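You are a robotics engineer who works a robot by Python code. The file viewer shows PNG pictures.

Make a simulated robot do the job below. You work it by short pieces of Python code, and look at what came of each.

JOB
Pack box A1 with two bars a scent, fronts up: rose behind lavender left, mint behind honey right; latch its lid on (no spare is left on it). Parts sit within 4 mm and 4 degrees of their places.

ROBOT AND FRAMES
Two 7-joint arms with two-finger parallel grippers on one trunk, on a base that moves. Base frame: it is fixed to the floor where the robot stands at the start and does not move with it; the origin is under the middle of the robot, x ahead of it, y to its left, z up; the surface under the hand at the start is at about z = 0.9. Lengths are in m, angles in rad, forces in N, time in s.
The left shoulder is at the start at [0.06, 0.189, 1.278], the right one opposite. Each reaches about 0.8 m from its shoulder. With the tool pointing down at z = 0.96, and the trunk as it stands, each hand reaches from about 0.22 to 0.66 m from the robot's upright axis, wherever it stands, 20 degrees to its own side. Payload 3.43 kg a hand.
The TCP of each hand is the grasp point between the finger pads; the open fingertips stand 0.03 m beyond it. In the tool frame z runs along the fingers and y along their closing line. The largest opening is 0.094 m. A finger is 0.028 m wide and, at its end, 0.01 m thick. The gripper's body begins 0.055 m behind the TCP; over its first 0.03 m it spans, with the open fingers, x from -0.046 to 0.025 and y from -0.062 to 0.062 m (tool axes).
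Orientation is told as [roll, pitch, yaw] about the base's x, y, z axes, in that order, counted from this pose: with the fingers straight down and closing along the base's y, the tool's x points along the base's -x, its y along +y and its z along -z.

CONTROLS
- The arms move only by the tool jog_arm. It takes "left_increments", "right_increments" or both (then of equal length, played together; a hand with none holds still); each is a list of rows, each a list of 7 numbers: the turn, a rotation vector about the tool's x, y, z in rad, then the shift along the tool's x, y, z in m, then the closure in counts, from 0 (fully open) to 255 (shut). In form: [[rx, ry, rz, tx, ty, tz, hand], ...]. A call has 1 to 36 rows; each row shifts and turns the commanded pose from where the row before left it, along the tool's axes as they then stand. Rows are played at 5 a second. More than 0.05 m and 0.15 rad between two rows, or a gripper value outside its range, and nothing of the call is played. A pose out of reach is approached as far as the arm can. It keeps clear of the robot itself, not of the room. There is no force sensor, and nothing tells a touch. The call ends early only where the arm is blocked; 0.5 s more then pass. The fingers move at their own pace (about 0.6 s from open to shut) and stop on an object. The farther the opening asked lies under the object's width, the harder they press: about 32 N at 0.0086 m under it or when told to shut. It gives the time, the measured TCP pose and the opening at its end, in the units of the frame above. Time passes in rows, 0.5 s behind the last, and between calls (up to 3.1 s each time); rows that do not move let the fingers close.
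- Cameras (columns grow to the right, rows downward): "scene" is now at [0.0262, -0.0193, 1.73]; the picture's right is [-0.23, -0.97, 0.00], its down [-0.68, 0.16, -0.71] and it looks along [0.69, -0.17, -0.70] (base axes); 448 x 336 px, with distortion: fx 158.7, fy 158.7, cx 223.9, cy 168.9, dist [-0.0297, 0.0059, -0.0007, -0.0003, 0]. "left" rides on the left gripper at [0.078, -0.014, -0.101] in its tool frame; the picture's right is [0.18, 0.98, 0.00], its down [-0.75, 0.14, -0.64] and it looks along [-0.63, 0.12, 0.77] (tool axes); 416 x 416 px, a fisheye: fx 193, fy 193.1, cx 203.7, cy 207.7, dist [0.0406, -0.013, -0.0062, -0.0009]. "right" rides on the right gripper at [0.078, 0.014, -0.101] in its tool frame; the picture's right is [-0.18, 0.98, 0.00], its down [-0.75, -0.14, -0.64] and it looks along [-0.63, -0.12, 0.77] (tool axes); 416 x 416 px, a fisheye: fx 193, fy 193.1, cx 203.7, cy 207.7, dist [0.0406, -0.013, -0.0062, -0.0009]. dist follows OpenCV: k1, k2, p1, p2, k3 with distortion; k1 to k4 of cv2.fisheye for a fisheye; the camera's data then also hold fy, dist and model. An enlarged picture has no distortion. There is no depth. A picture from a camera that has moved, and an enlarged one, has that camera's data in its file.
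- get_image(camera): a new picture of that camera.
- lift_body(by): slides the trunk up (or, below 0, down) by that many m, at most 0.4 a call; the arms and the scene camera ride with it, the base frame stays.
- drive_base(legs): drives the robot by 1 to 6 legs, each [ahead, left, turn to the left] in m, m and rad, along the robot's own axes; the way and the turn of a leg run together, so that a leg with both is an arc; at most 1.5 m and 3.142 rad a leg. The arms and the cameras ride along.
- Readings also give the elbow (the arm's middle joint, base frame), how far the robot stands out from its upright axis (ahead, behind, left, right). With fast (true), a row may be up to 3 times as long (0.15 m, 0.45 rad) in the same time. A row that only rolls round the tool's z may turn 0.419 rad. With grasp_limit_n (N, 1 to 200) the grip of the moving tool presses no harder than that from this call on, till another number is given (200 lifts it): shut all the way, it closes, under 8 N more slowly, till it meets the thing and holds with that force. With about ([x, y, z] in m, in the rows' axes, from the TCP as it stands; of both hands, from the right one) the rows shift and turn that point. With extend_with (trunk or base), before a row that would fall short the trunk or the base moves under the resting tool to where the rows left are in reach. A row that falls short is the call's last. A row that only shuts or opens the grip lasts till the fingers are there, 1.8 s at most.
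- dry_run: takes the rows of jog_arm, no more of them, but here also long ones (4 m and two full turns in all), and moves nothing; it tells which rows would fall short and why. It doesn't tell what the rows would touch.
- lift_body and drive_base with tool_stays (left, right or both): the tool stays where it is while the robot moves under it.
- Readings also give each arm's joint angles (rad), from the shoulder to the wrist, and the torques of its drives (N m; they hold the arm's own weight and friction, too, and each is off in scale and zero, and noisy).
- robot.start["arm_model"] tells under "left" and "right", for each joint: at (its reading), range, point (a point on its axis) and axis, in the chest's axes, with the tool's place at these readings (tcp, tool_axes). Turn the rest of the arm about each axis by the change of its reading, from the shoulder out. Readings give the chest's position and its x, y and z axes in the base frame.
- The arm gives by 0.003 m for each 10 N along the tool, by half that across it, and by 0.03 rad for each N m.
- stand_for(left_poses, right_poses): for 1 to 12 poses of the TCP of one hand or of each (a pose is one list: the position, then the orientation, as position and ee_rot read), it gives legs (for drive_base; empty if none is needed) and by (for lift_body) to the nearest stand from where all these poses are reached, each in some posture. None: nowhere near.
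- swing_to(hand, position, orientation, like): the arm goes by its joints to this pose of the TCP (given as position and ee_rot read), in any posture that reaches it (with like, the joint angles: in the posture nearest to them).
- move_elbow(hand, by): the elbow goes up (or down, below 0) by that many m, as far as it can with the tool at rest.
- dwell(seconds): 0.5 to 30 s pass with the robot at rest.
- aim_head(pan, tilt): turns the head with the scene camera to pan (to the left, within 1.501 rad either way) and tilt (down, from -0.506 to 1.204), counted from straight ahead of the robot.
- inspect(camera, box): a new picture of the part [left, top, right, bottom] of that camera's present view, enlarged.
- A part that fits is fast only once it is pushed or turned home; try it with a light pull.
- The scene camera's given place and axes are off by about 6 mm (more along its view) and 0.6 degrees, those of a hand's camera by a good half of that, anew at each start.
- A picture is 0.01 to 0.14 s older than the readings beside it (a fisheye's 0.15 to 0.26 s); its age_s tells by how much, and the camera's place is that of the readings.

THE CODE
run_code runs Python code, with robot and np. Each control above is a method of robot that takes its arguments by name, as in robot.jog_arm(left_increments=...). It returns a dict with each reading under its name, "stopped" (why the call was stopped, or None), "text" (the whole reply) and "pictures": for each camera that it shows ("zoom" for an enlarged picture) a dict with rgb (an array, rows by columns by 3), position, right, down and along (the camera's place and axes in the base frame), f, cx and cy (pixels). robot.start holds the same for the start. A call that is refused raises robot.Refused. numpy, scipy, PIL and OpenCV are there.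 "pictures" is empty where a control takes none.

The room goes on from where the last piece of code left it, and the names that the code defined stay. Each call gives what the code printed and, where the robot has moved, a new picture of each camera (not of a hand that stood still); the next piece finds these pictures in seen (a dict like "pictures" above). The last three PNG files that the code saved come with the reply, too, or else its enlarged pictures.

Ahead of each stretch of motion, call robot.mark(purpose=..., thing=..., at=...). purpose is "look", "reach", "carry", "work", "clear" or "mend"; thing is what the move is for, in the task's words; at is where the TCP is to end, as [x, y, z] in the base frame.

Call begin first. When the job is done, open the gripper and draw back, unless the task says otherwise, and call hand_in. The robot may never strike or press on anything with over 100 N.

Request:
begin()

```text
The code runs in /workdir/runs/start0.
time: 0.0
left_position: [0.4797, 0.2283, 1.1278]
left_ee_rot: [0.0, 0.002, 0.0]
left_gripper_width: 0.0939
left_joint angles: [0.093, 0.614, 0.028, 1.778, 0.0, 0.721, -0.093]
left_joint torques: [-0.43, -11.55, -9.86, -3.59, -0.14, 0.03, 0.02]
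left_elbow: [0.2729, 0.2089, 1.5157]
right_position: [0.3343, -0.1041, 1.1137]
right_ee_rot: [-0.001, 0.002, 0.0]
right_gripper_width: 0.0939
right_joint angles: [-0.302, 0.195, 0.346, 2.175, 0.0, 0.426, 0.304]
right_joint torques: [-0.62, -10.09, -6.13, -3.69, -0.05, 0.0, -0.07]
right_elbow: [0.1979, -0.1454, 1.5523]
trunk travel left (down, up): [-0.85, 0.14]
robot x, y, heading: [0.0003, 0.0005, 0.002]
stands out: [0.525, 0.23, 0.29, 0.27]
chest position: [0.0019, -0.0001, 1.2774]
chest axes: [[1.0, 0.0, -0.0016], [0.0, 1.0, -0.0004], [0.0016, 0.0004, 1.0]]
head pan, tilt: [-0.234, 0.778]
at 0 s; pictures: scene, right, left
```

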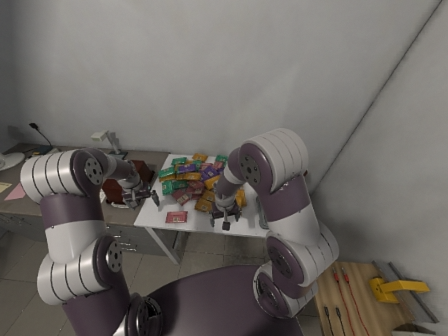

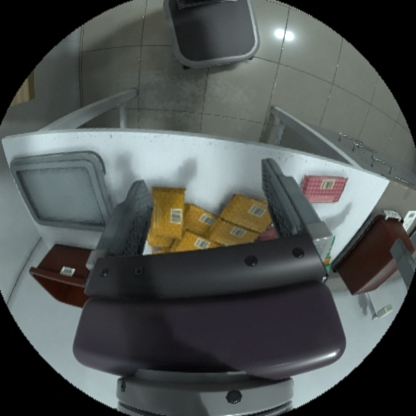

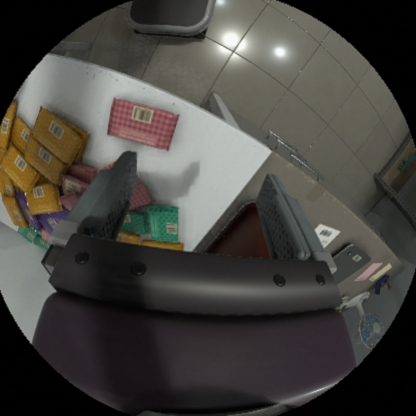

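```python
print(robot.start.keys())
for k,v in robot.start['pictures'].items():
    print(k,{kk:(vv if kk!='rgb' else vv.shape) for kk,vv in v.items()})
print(robot.start['arm_model'])
from PIL import Image
def save(p,name,scale=1):
    im=Image.fromarray(p['rgb'] if isinstance(p,dict) else p)
    if scale!=1: im=im.resize((int(im.width*scale),int(im.height*scale)),Image.LANCZOS)
    im.save(name)
r=robot.inspect(camera='scene',box=[130,130,280,245])
print(r['text'])
z=r['pictures']['zoom']; print({kk:(vv if kk!='rgb' else vv.shape) for kk,vv in z.items()})
save(z,'a.png',2)
r=robot.inspect(camera='scene',box=[150,145,230,225])
save(r['pictures']['zoom'],'b.png',2)
```

```text
dict_keys(['stopped', 'text', 'time', 'left_position', 'left_ee_rot', 'left_gripper_width', 'left_joint angles', 'left_joint torques', 'left_elbow', 'right_position', 'right_ee_rot', 'right_gripper_width', 'right_joint angles', 'right_joint torques', 'right_elbow', 'trunk travel left (down, up)', 'robot x, y, heading', 'stands out', 'chest position', 'chest axes', 'head pan, tilt', 'pictures', 'arm_model'])
scene {'position': array([ 0.0262, -0.0193,  1.73  ]), 'right': array([-2.324e-01, -9.726e-01,  7.000e-04]), 'down': array([-0.6838,  0.1628, -0.7113]), 'along': array([ 0.6917, -0.1658, -0.7029]), 'f': 158.7, 'cx': 223.9, 'cy': 168.9, 'fy': 158.7, 'dist': array([-0.0297,  0.0059, -0.0007, -0.0003,  0.    ]), 'model': 'radial', 'age_s': 0.022, 'rgb': (336, 448, 3)}
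right {'position': array([ 0.2587, -0.088 ,  1.2135]), 'right': array([1.836e-01, 9.830e-01, 7.000e-04]), 'down': array([ 0.7548, -0.1414,  0.6406]), 'along': array([ 0.6298, -0.117 , -0.7679]), 'f': 193.0, 'cx': 203.7, 'cy': 207.7, 'fy': 193.1, 'dist': array([ 0.0406, -0.013 , -0.0062, -0.0009]), 'model': 'fisheye', 'age_s': 0.186, 'rgb': (416, 416, 3)}
left {'position': array([0.401 , 0.2125, 1.2291]), 'right': array([-1.851e-01,  9.827e-01, -7.000e-04]), 'down': array([0.754 , 0.1425, 0.6413]), 'along': array([ 0.6303,  0.1181, -0.7673]), 'f': 193.0, 'cx': 203.7, 'cy': 207.7, 'fy': 193.1, 'dist': array([ 0.0406, -0.013 , -0.0062, -0.0009]), 'model': 'fisheye', 'age_s': 0.19, 'rgb': (416, 416, 3)}
{'left': {'at': [0.09198, 0.61418, 0.02775, 1.77797, 0.0, 0.721, -0.09215], 'range': [[-2.25147, 2.25147], [-0.31416, 2.70526], [-0.45379, 1.65806], [0.03491, 2.56563], [-2.86234, 2.86234], [-2.00713, 0.95993], [-3.00197, 3.00197]], 'point': [[0.0582, 0.1884, -0.0994], [0.058, 0.1884, 0.0006], [0.1489, 0.1967, 0.1305], [0.271, 0.208, 0.237], [0.354, 0.2157, 0.1951], [0.4752, 0.2269, 0.0572], [0.4753, 0.2269, -0.0128]], 'axis': [[-0.0016, -0.0004, 1.0], [-0.0919, 0.9958, 0.0002], [-0.0919, 0.9958, 0.0002], [-0.0919, 0.9958, 0.0002], [-0.659, -0.061, 0.7496], [-0.092, 0.9958, 0.0002], [-0.0022, -0.0004, 1.0]], 'slides': [False, False, False, False, False, False, False], 'tcp': [0.4756, 0.227, -0.1478], 'tool_axes': [[-1.0, 0.0001, -0.0022], [0.0001, 1.0, 0.0004], [0.0022, 0.0004, -1.0]]}, 'right': {'at': [-0.30247, 0.19478, 0.34627, 2.17433, -0.00052, 0.42569, 0.30281], 'range': [[-2.25147, 2.25147], [-0.31416, 2.70526], [-0.45379, 1.65806], [0.03491, 2.56563], [-2.86234, 2.86234], [-2.00713, 0.95993], [-3.00197, 3.00197]], 'point': [[0.0582, -0.1892, -0.0996], [0.058, -0.1893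, 0.0004], [0.0871, -0.1802, 0.1562], [0.1933, -0.147, 0.2746], [0.2577, -0.1269, 0.2103], [0.3306, -0.1042, 0.0429], [0.3307, -0.1042, -0.0271]], 'axis': [[0.0016, 0.0004, -1.0], [-0.298, 0.9546, -0.0001], [-0.298, 0.9546, -0.0001], [-0.298, 0.9546, -0.0001], [0.3961, 0.1235, -0.9099], [-0.2984, 0.9544, -0.0003], [0.0021, 0.0003, -1.0]], 'slides': [False, False, False, False, False, False, False], 'tcp': [0.331, -0.1041, -0.1621], 'tool_axes': [[-1.0, -0.0002, -0.0021], [-0.0002, 1.0, 0.0003], [0.0021, 0.0003, -1.0]]}}
2.85 times; it has an f, cx and cy of its own
{'position': array([ 0.0262, -0.0193,  1.73  ]), 'right': array([-2.324e-01, -9.726e-01,  7.000e-04]), 'down': array([-0.6838,  0.1628, -0.7113]), 'along': array([ 0.6917, -0.1658, -0.7029]), 'f': 452.6, 'cx': 279.0, 'cy': 111.9, 'age_s': 0.022, 'rgb': (333, 448, 3)}
at 0 s; pictures: a.png, b.png
```

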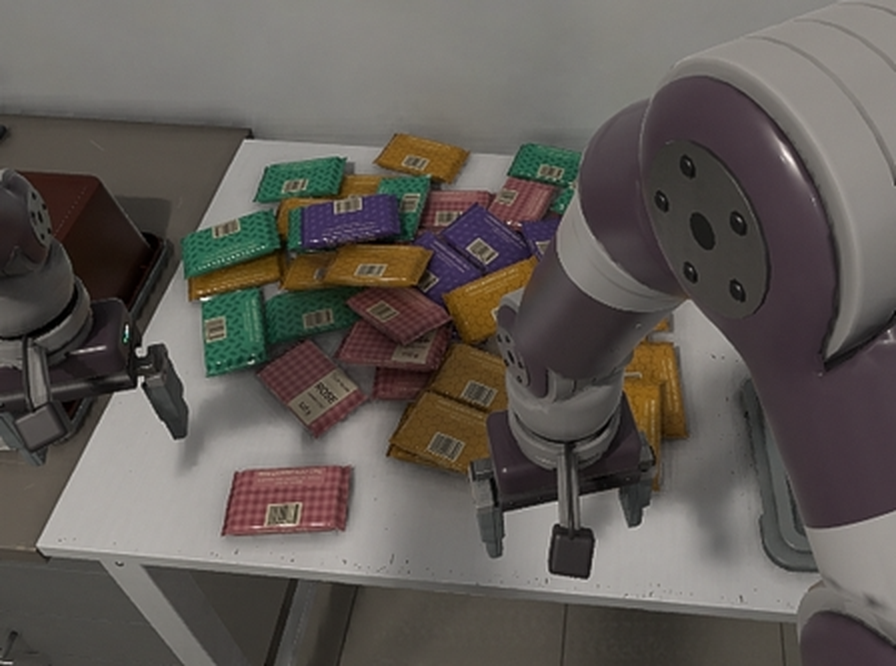

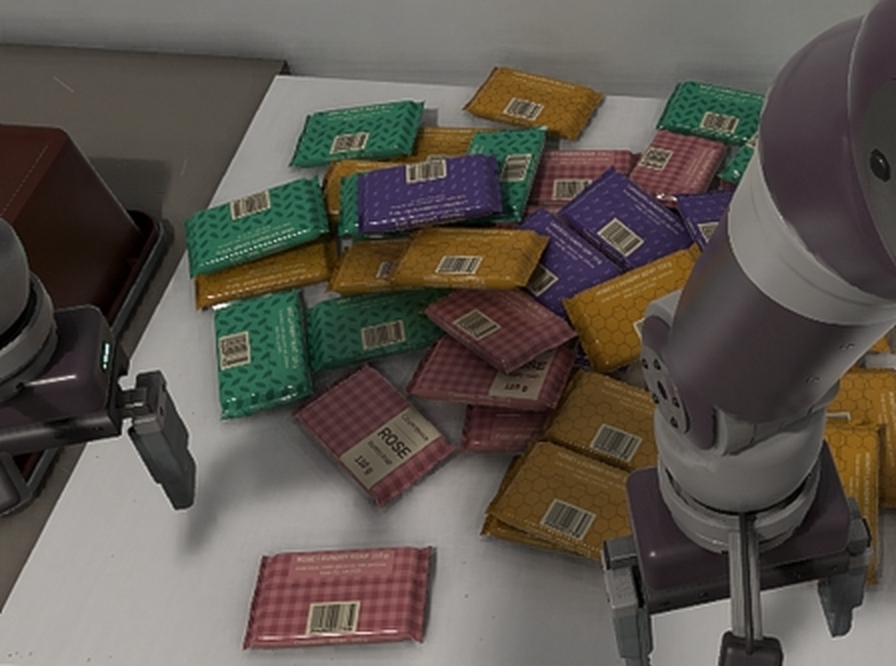

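```python
r=robot.inspect(camera='scene',box=[70,120,180,230])
save(r['pictures']['zoom'],'a.png',2)
r=robot.inspect(camera='right',box=[0,130,140,320])
save(r['pictures']['zoom'],'b.png',2)
r=robot.inspect(camera='right',box=[290,150,416,330])
save(r['pictures']['zoom'],'c.png',2)
```

```text
at 0 s; pictures: a.png, b.png, c.png
```

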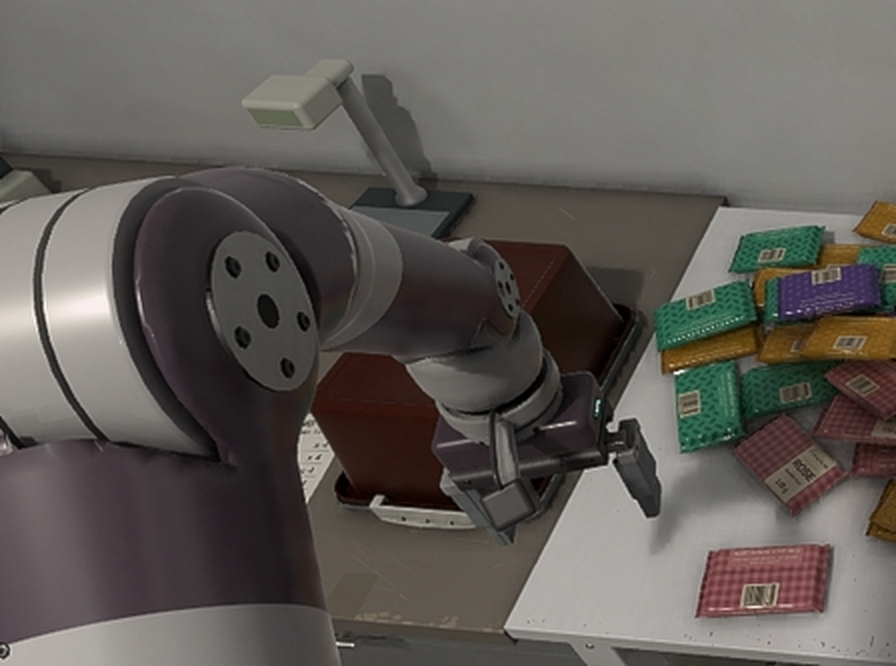

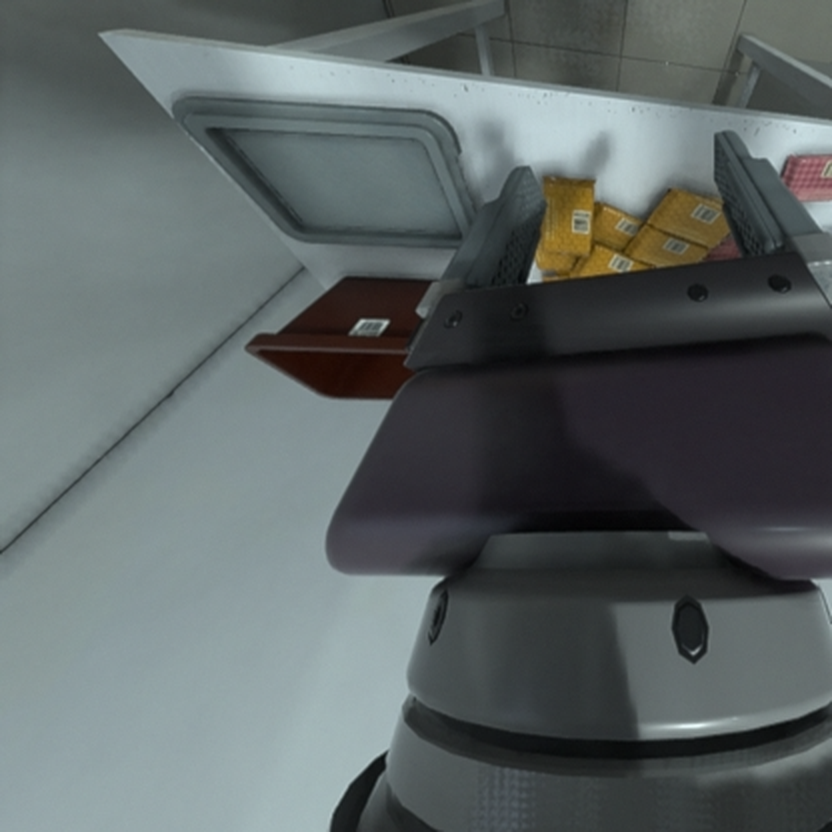

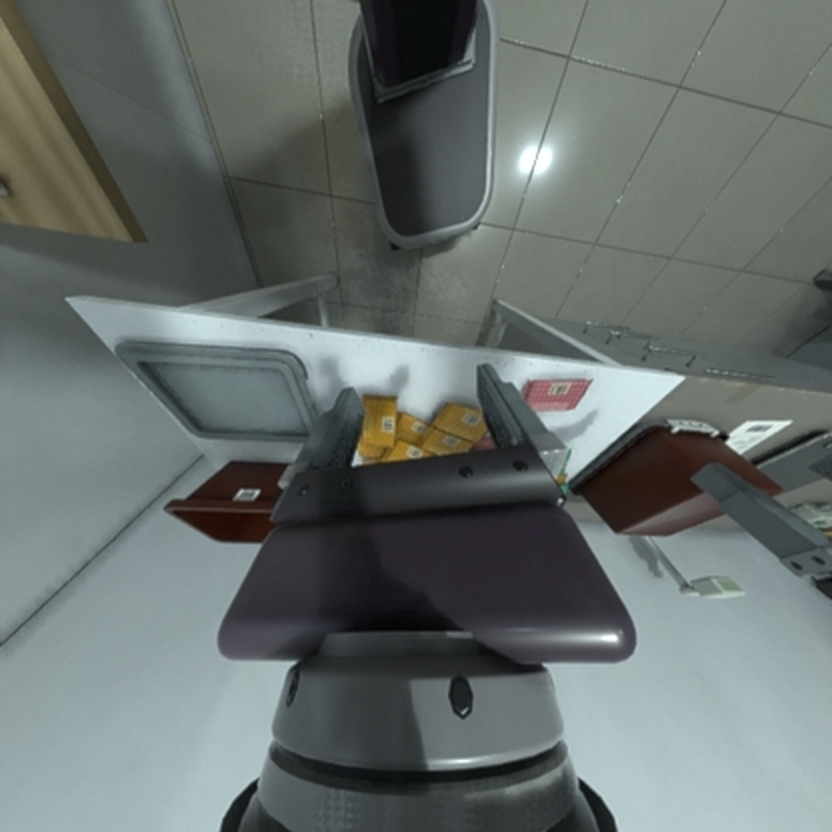

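```python
for k,n in zip(['scene','right','left'],'abc'):
    save(robot.start['pictures'][k],n+'.png',2.5)
```

```text
at 0 s; pictures: a.png, b.png, c.png
```

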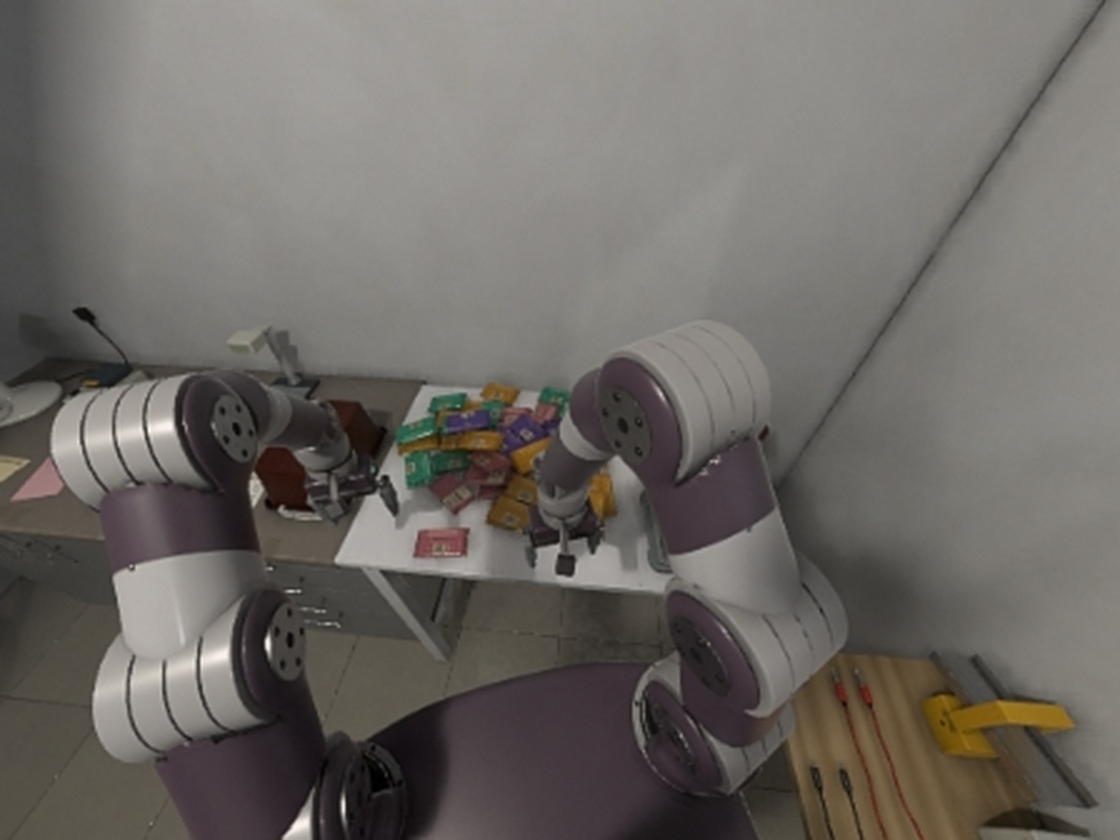

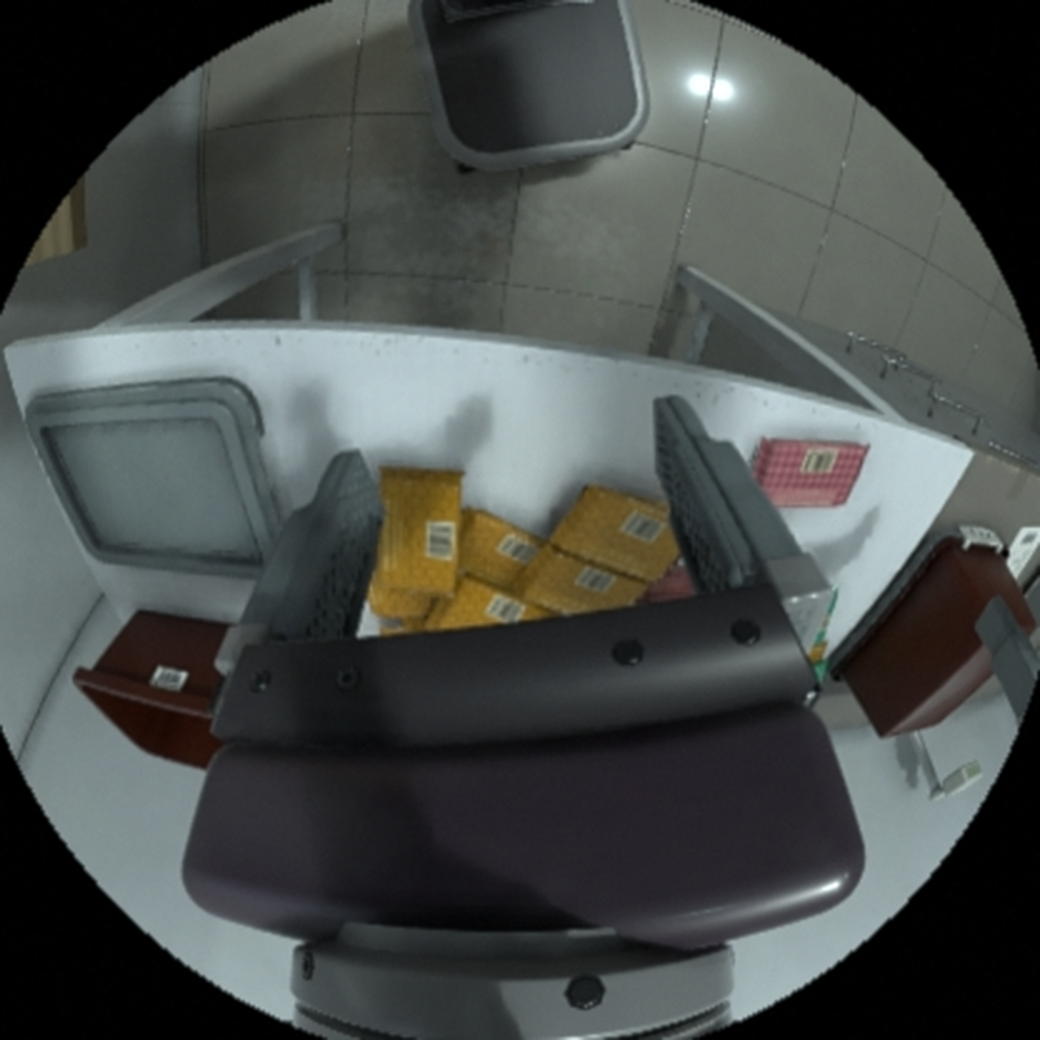

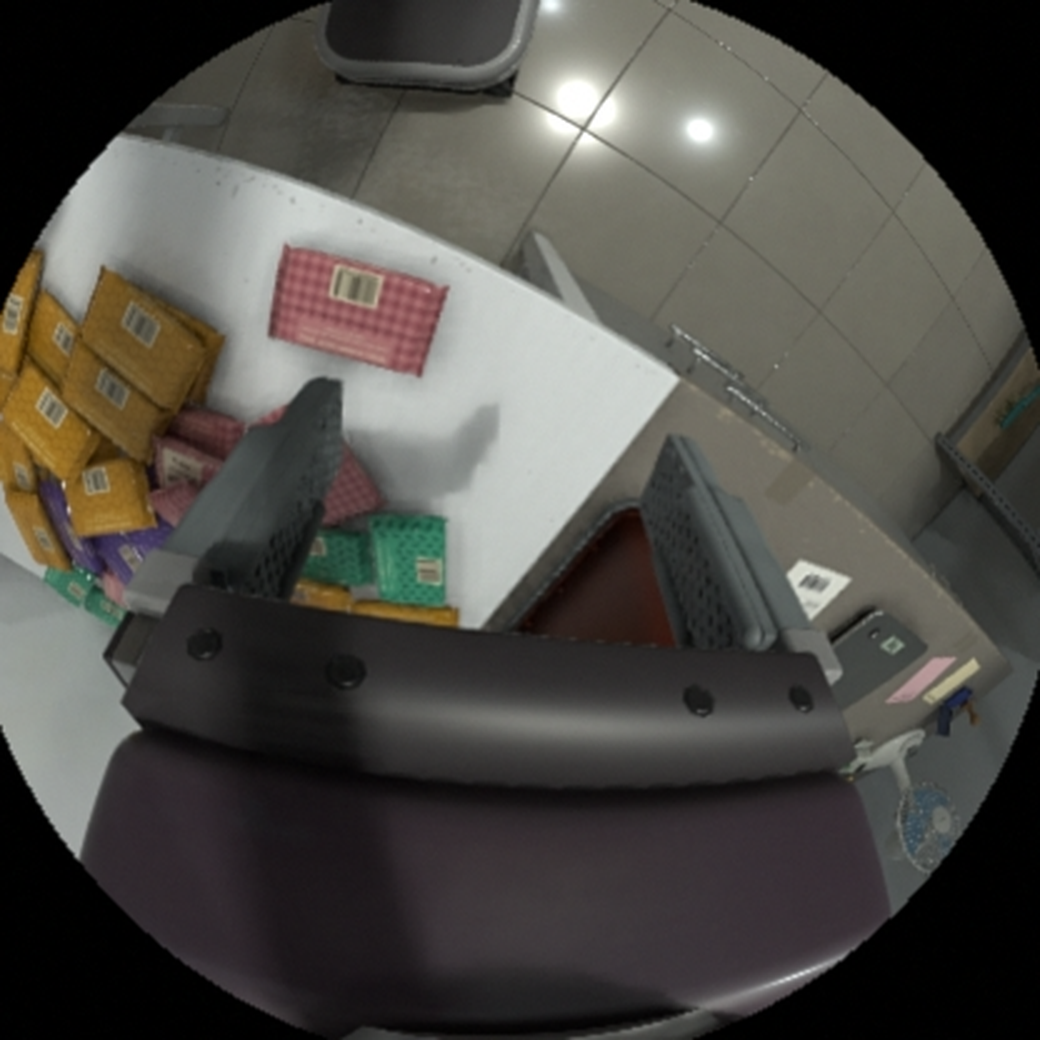

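```python
r=robot.inspect(camera='right',box=[50,255,90,290]); print(r['text']); z=r['pictures']['zoom']; print({kk:(vv if kk!='rgb' else vv.shape) for kk,vv in z.items()})
save(z,'a.png',2)
r=robot.inspect(camera='left',box=[305,215,350,255]); print(r['text']); z=r['pictures']['zoom']; print({kk:(vv if kk!='rgb' else vv.shape) for kk,vv in z.items()})
save(z,'b.png',2)
r=robot.inspect(camera='scene',box=[90,155,165,215]); print(r['text'])
save(r['pictures']['zoom'],'c.png',2)
```

```text
5.32 times; it has an f, cx and cy of its own
{'position': array([ 0.2587, -0.088 ,  1.2135]), 'right': array([1.836e-01, 9.830e-01, 7.000e-04]), 'down': array([ 0.7548, -0.1414,  0.6406]), 'along': array([ 0.6298, -0.117 , -0.7679]), 'f': 1027.0, 'cx': 1106.5, 'cy': -231.6, 'age_s': 0.186, 'rgb': (416, 416, 3)}
5.77 times; it has an f, cx and cy of its own
{'position': array([0.401 , 0.2125, 1.2291]), 'right': array([-1.851e-01,  9.827e-01, -7.000e-04]), 'down': array([0.754 , 0.1425, 0.6413]), 'along': array([ 0.6303,  0.1181, -0.7673]), 'f': 1114.4, 'cx': -638.2, 'cy': 14.6, 'age_s': 0.19, 'rgb': (416, 416, 3)}
5.43 times; it has an f, cx and cy of its own
at 0 s; pictures: a.png, b.png, c.png
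```

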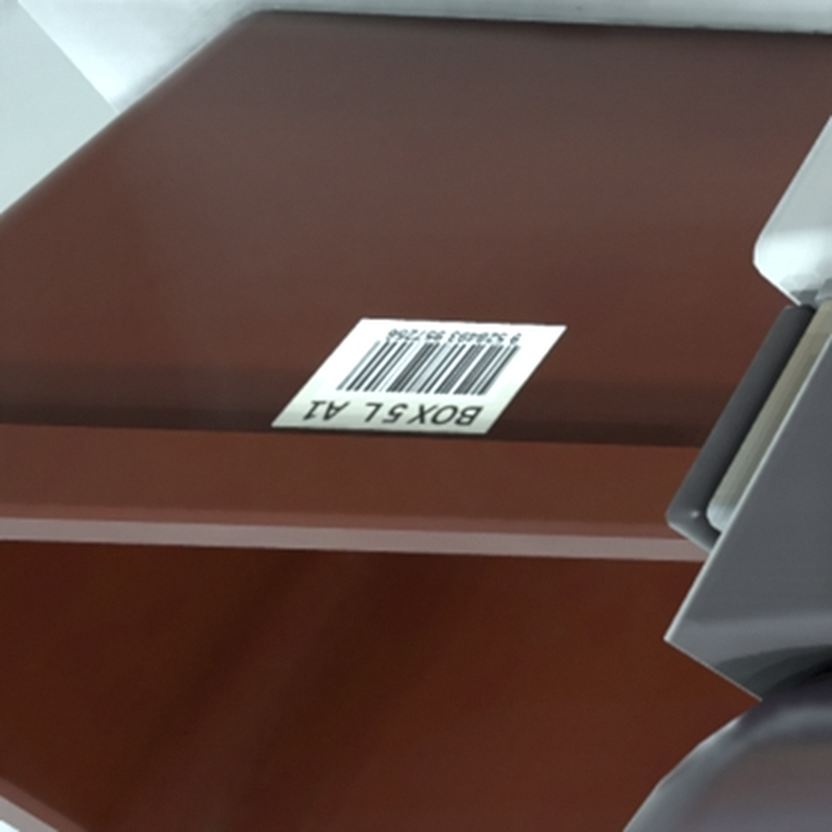

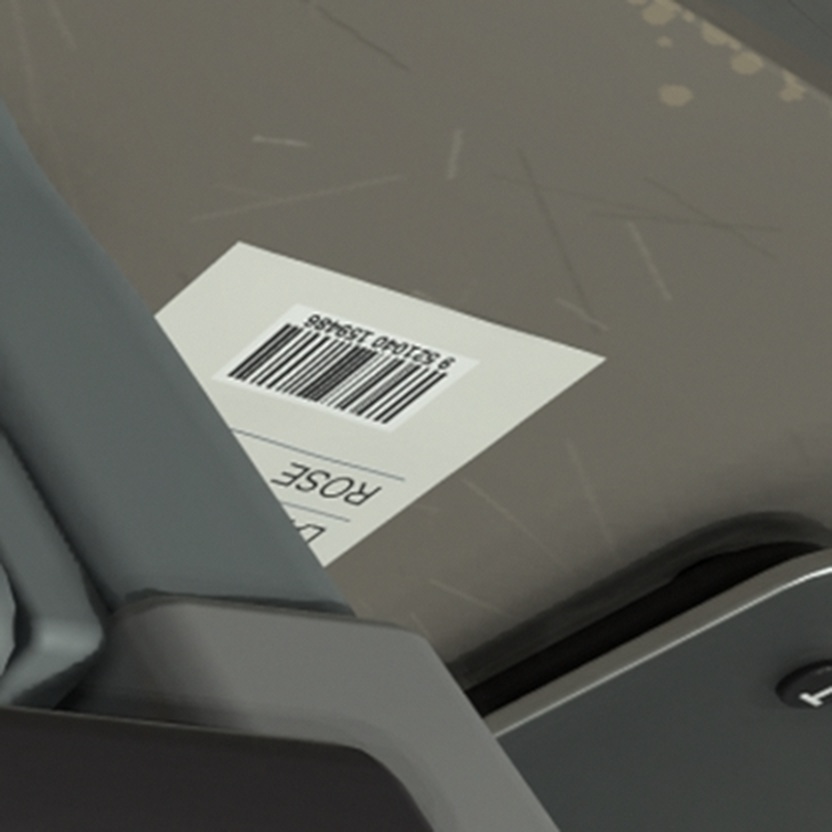

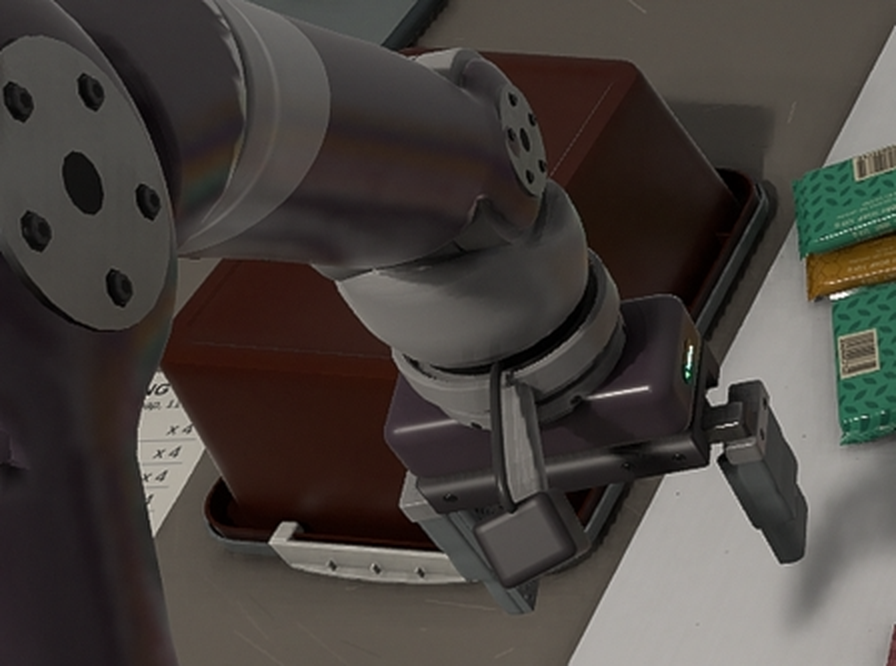

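```python
import cv2, numpy as np
from PIL import Image, ImageDraw
from scipy.spatial.transform import Rotation as Rot
def camR(p): 
    R=np.array([p['right'],p['down'],p['along']]).T
    u,s,vt=np.linalg.svd(R); return u@vt
def proj(p,P):
    P=np.asarray(P,float); sh=P.shape[:-1]
    X=(P.reshape(-1,3)-p['position'])@camR(p)
    fy=p.get('fy',p['f']); m=p.get('model')
    if m=='fisheye':
        r=np.hypot(X[:,0],X[:,1]); th=np.arctan2(r,X[:,2]); k=p['dist']
        td=th*(1+k[0]*th**2+k[1]*th**4+k[2]*th**6+k[3]*th**8)
        s=td/np.maximum(r,1e-9); x=X[:,0]*s; y=X[:,1]*s
        x[th>1.3]=-99
    else:
        zz=np.where(X[:,2]>1e-3,X[:,2],1e-6)
        x=X[:,0]/zz; y=X[:,1]/zz
        if m=='radial':
            k1,k2,p1,p2,k3=p['dist']; r2=x*x+y*y; c=1+k1*r2+k2*r2**2+k3*r2**3
            x,y=x*c+2*p1*x*y+p2*(r2+2*x*x), y*c+p1*(r2+2*y*y)+2*p2*x*y
    return np.stack([x*p['f']+p['cx'],y*fy+p['cy']],-1).reshape(sh+(2,))
def ray(p,uv):
    uv=np.asarray(uv,float).reshape(-1,1,2)
    K=np.array([[p['f'],0,p['cx']],[0,p.get('fy',p['f']),p['cy']],[0,0,1]])
    m=p.get('model')
    if m=='fisheye': n=cv2.fisheye.undistortPoints(uv,K,np.array(p['dist']))
    elif m=='radial': n=cv2.undistortPoints(uv,K,np.array(p['dist']))
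    else: n=cv2.undistortPoints(uv,K,None)
    n=n.reshape(-1,2); d=np.c_[n,np.ones(len(n))]@camR(p).T
    return d/np.linalg.norm(d,axis=1,keepdims=True)
def onz(p,uv,z):
    d=ray(p,uv); t=(z-p['position'][2])/d[:,2]
    return p['position']+d*t[:,None]
def tri(obs):
    A=np.zeros((3,3));b=np.zeros(3)
    for p,uv in obs:
        d=ray(p,uv)[0]; M=np.eye(3)-np.outer(d,d); A+=M; b+=M@p['position']
    X=np.linalg.solve(A,b)
    res=[np.linalg.norm(np.cross(ray(p,uv)[0],X-p['position'])) for p,uv in obs]
    return X,np.round(res,4)
def ortho(p,xr,yr,z,res=0.001,grid=0.05,name=None):
    xs=np.arange(xr[1],xr[0],-res); ys=np.arange(yr[1],yr[0],-res)
    Y,X=np.meshgrid(ys,xs); P=np.stack([X,Y,np.full_like(X,z)],-1)
    uv=proj(p,P).astype(np.float32)
    im=cv2.remap(p['rgb'],uv[...,0],uv[...,1],cv2.INTER_CUBIC)
    I=Image.fromarray(im); d=ImageDraw.Draw(I,'RGBA')
    if grid:
        for x in np.arange(np.ceil(xr[0]/grid)*grid,xr[1],grid):
            r=(xr[1]-x)/res; d.line([(0,r),(I.width,r)],fill=(0,255,255,60)); d.text((2,r),'%.2f'%x,fill=(255,255,0))
        for y in np.arange(np.ceil(yr[0]/grid)*grid,yr[1],grid):
            c=(yr[1]-y)/res; d.line([(c,0),(c,I.height)],fill=(0,255,255,60)); d.text((c+2,2),'%.2f'%y,fill=(255,255,0))
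    if name: I.save(name)
    return I
S0=robot.start['pictures']
for k,n in zip(['scene','right','left'],'abc'):
    ortho(S0[k],(0.15,0.95),(-0.7,0.5),0.9,0.001,0.1,n+'.png')
```

```text
at 0 s; pictures: a.png, b.png, c.png
```

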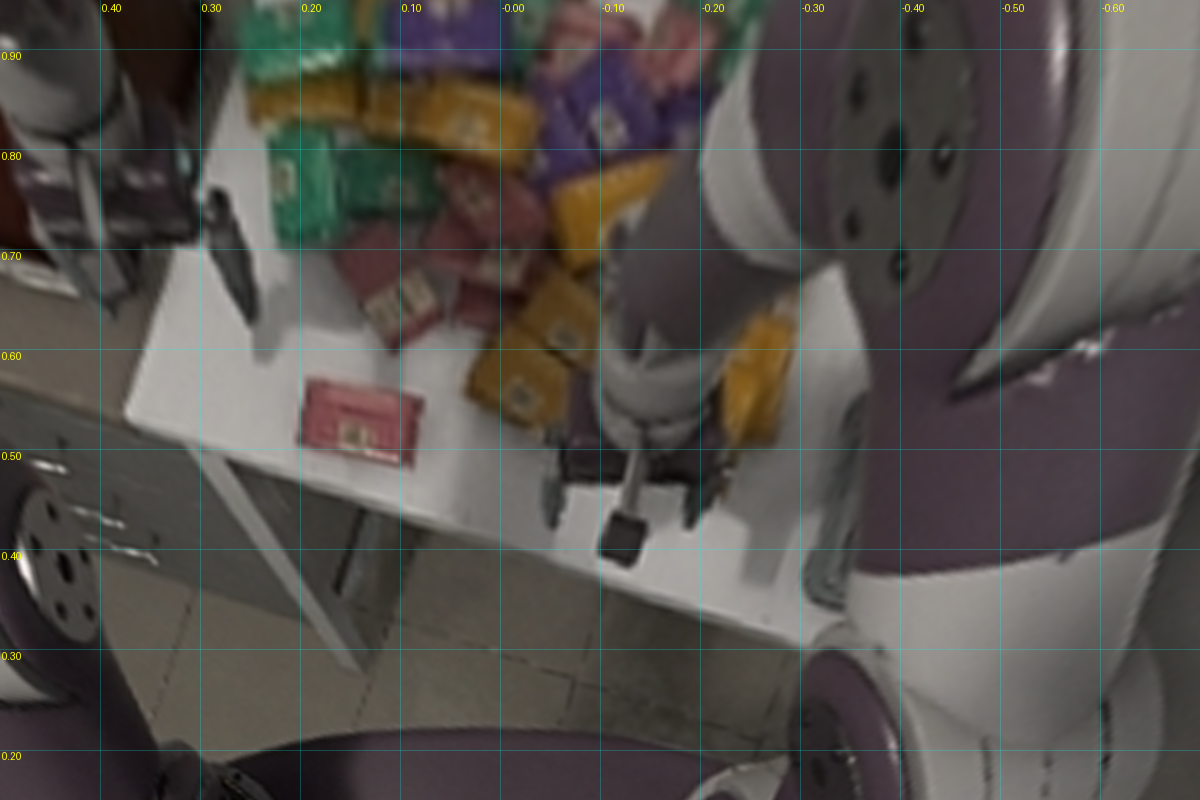

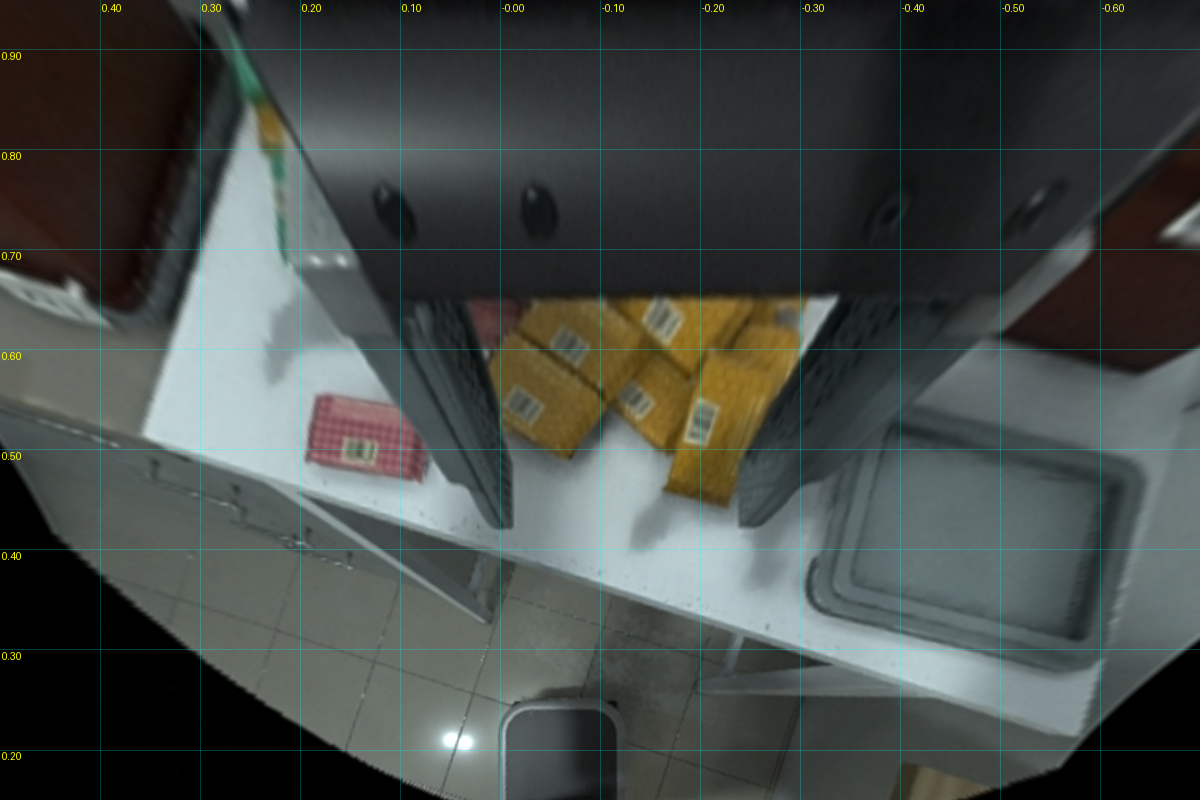

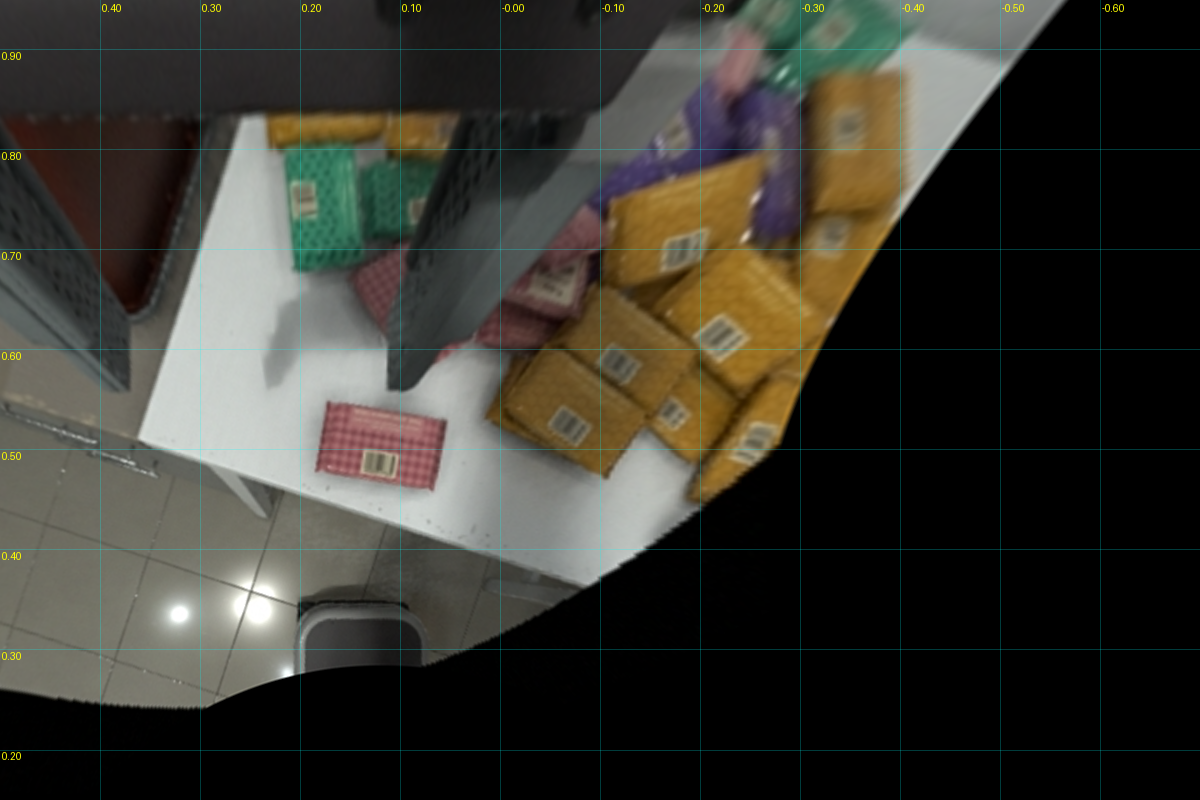

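```python
Z={}
for n,b in zip('abc',[[155,150,195,185],[190,150,235,185],[160,180,215,228]]):
    r=robot.inspect(camera='scene',box=b); print(r['text']); Z[n]=r['pictures']['zoom']
    save(Z[n],n+'.png',2)
```

```text
9.47 times; it has an f, cx and cy of its own
9.47 times; it has an f, cx and cy of its own
6.86 times; it has an f, cx and cy of its own
at 0 s; pictures: a.png, b.png, c.png
```

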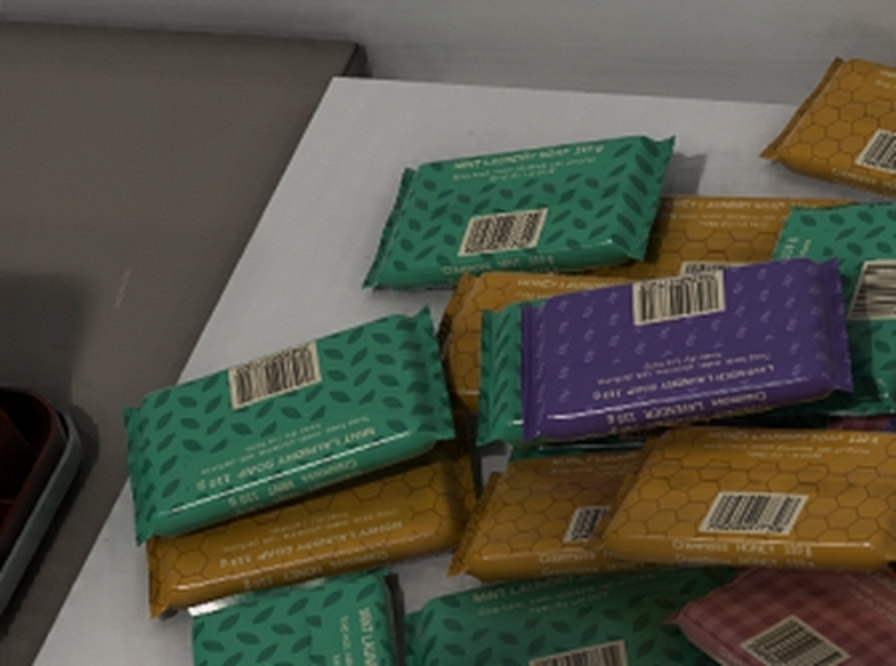

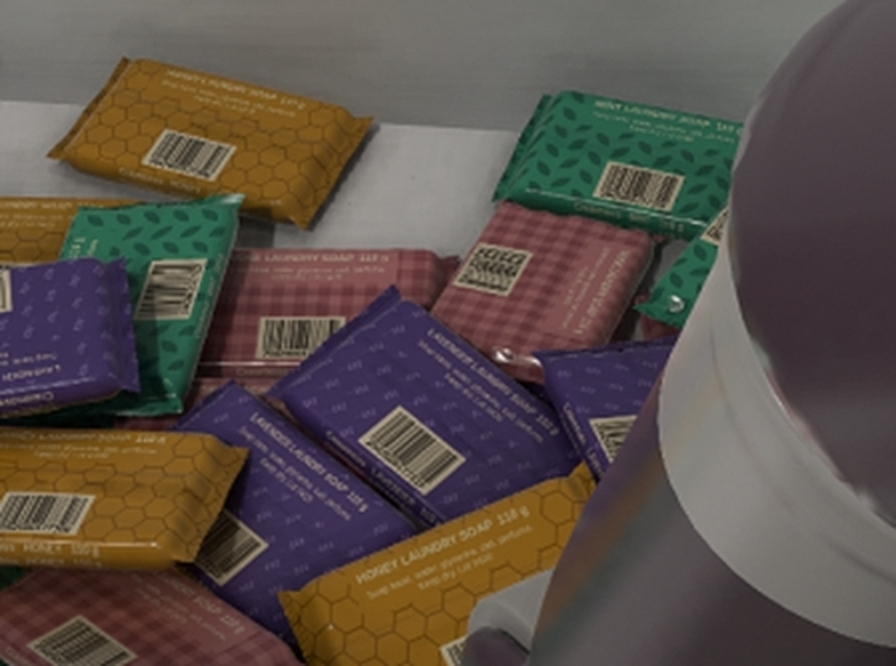

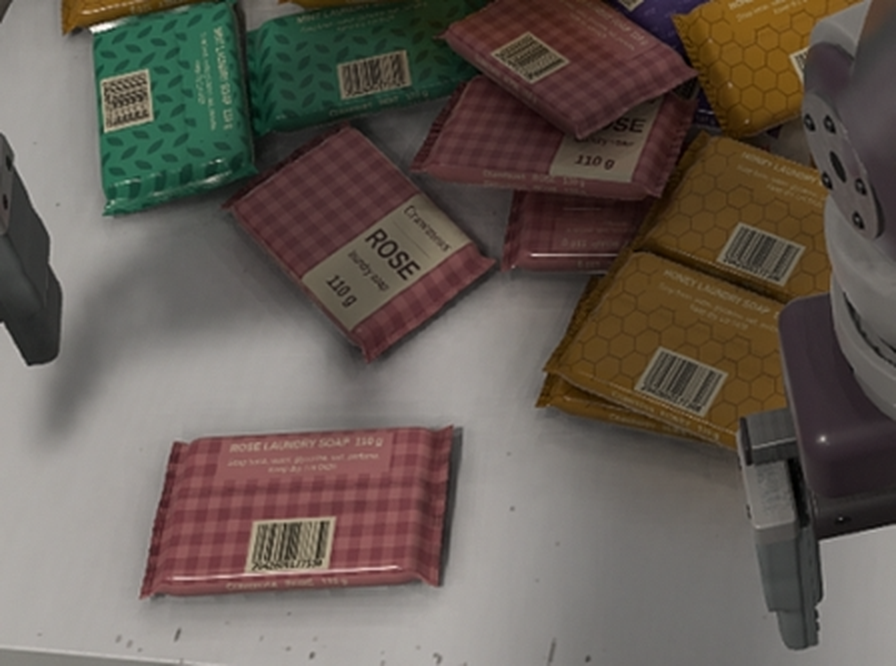

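```python
for n,c,b in zip('def',['left','right','right'],[[105,90,185,155],[10,150,115,235],[375,200,415,230]]):
    r=robot.inspect(camera=c,box=b); print(r['text']); Z[n]=r['pictures']['zoom']
    save(Z[n],n+'.png',2)
```

```text
4.01 times; it has an f, cx and cy of its own
1.97 times; it has an f, cx and cy of its own
3.16 times; it has an f, cx and cy of its own
at 0 s; pictures: d.png, e.png, f.png
```

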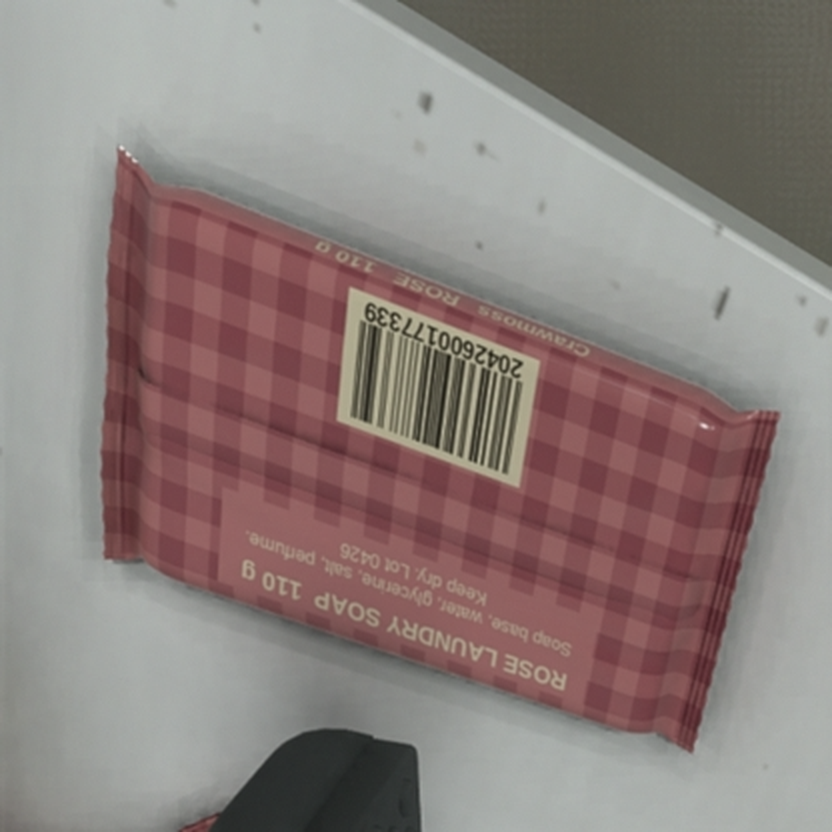

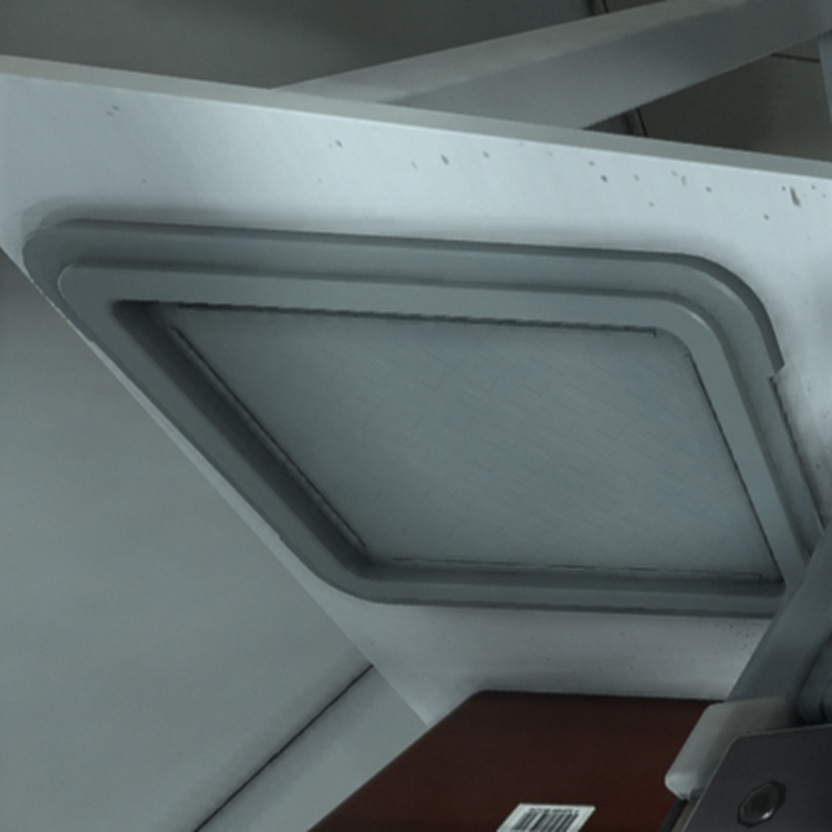

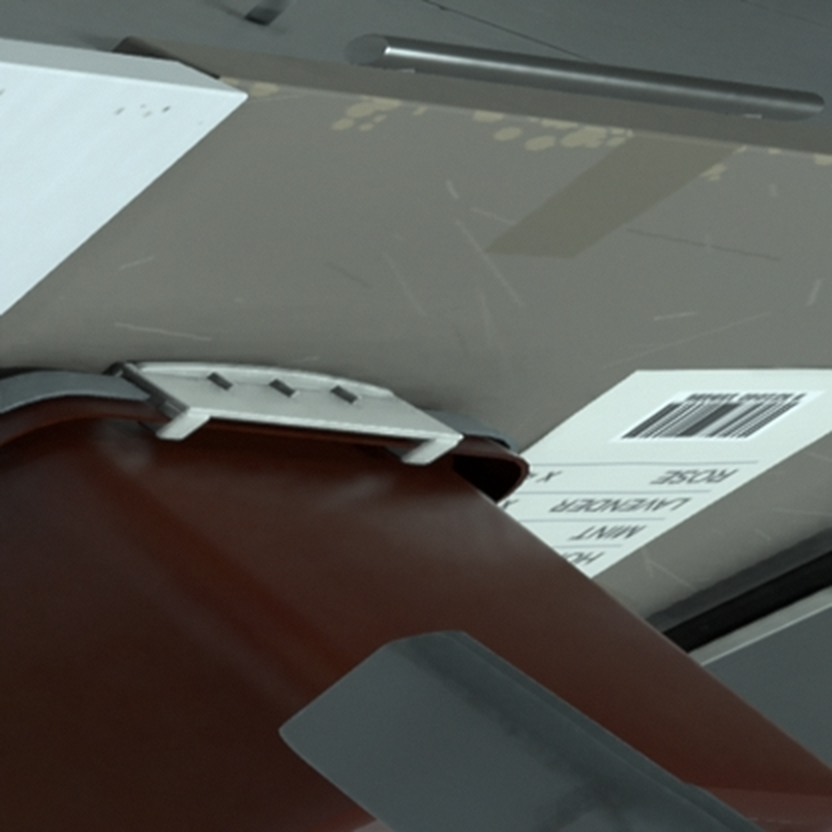

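```python
def h(uv,s=2): return (np.array(uv,float)+0.5)/s-0.5
c=[((120,147),(439,586)),((780,412),(141,597)),((694,752),(175,442)),((105,558),(453,427))]
Ps=[]
for a,b in c:
    X,res=tri([(Z['d'],h(a)),(Z['c'],h(b))]); print(X.round(4),res); Ps.append(X)
Ps=np.array(Ps); print(np.linalg.norm(Ps-np.roll(Ps,1,0),axis=1))
r=robot.inspect(camera='left',box=[255,135,290,165]); Z['g']=r['pictures']['zoom']; save(Z['g'],'a.png',2)
r=robot.inspect(camera='scene',box=[120,205,170,245]); Z['h']=r['pictures']['zoom']; save(Z['h'],'b.png',2)
r=robot.inspect(camera='right',box=[295,165,355,210]); Z['i']=r['pictures']['zoom']; save(Z['i'],'c.png',2)
```

```text
[0.4549 0.0819 0.9367] [0.0037 0.0037]
[0.468  0.1889 0.9545] [0.0027 0.0027]
[0.5322 0.1783 0.9503] [0.0046 0.0046]
[0.5199 0.0706 0.94  ] [0.0043 0.0043]
[0.06602681 0.10924934 0.06518188 0.10884143]
at 0 s; pictures: a.png, b.png, c.png
```

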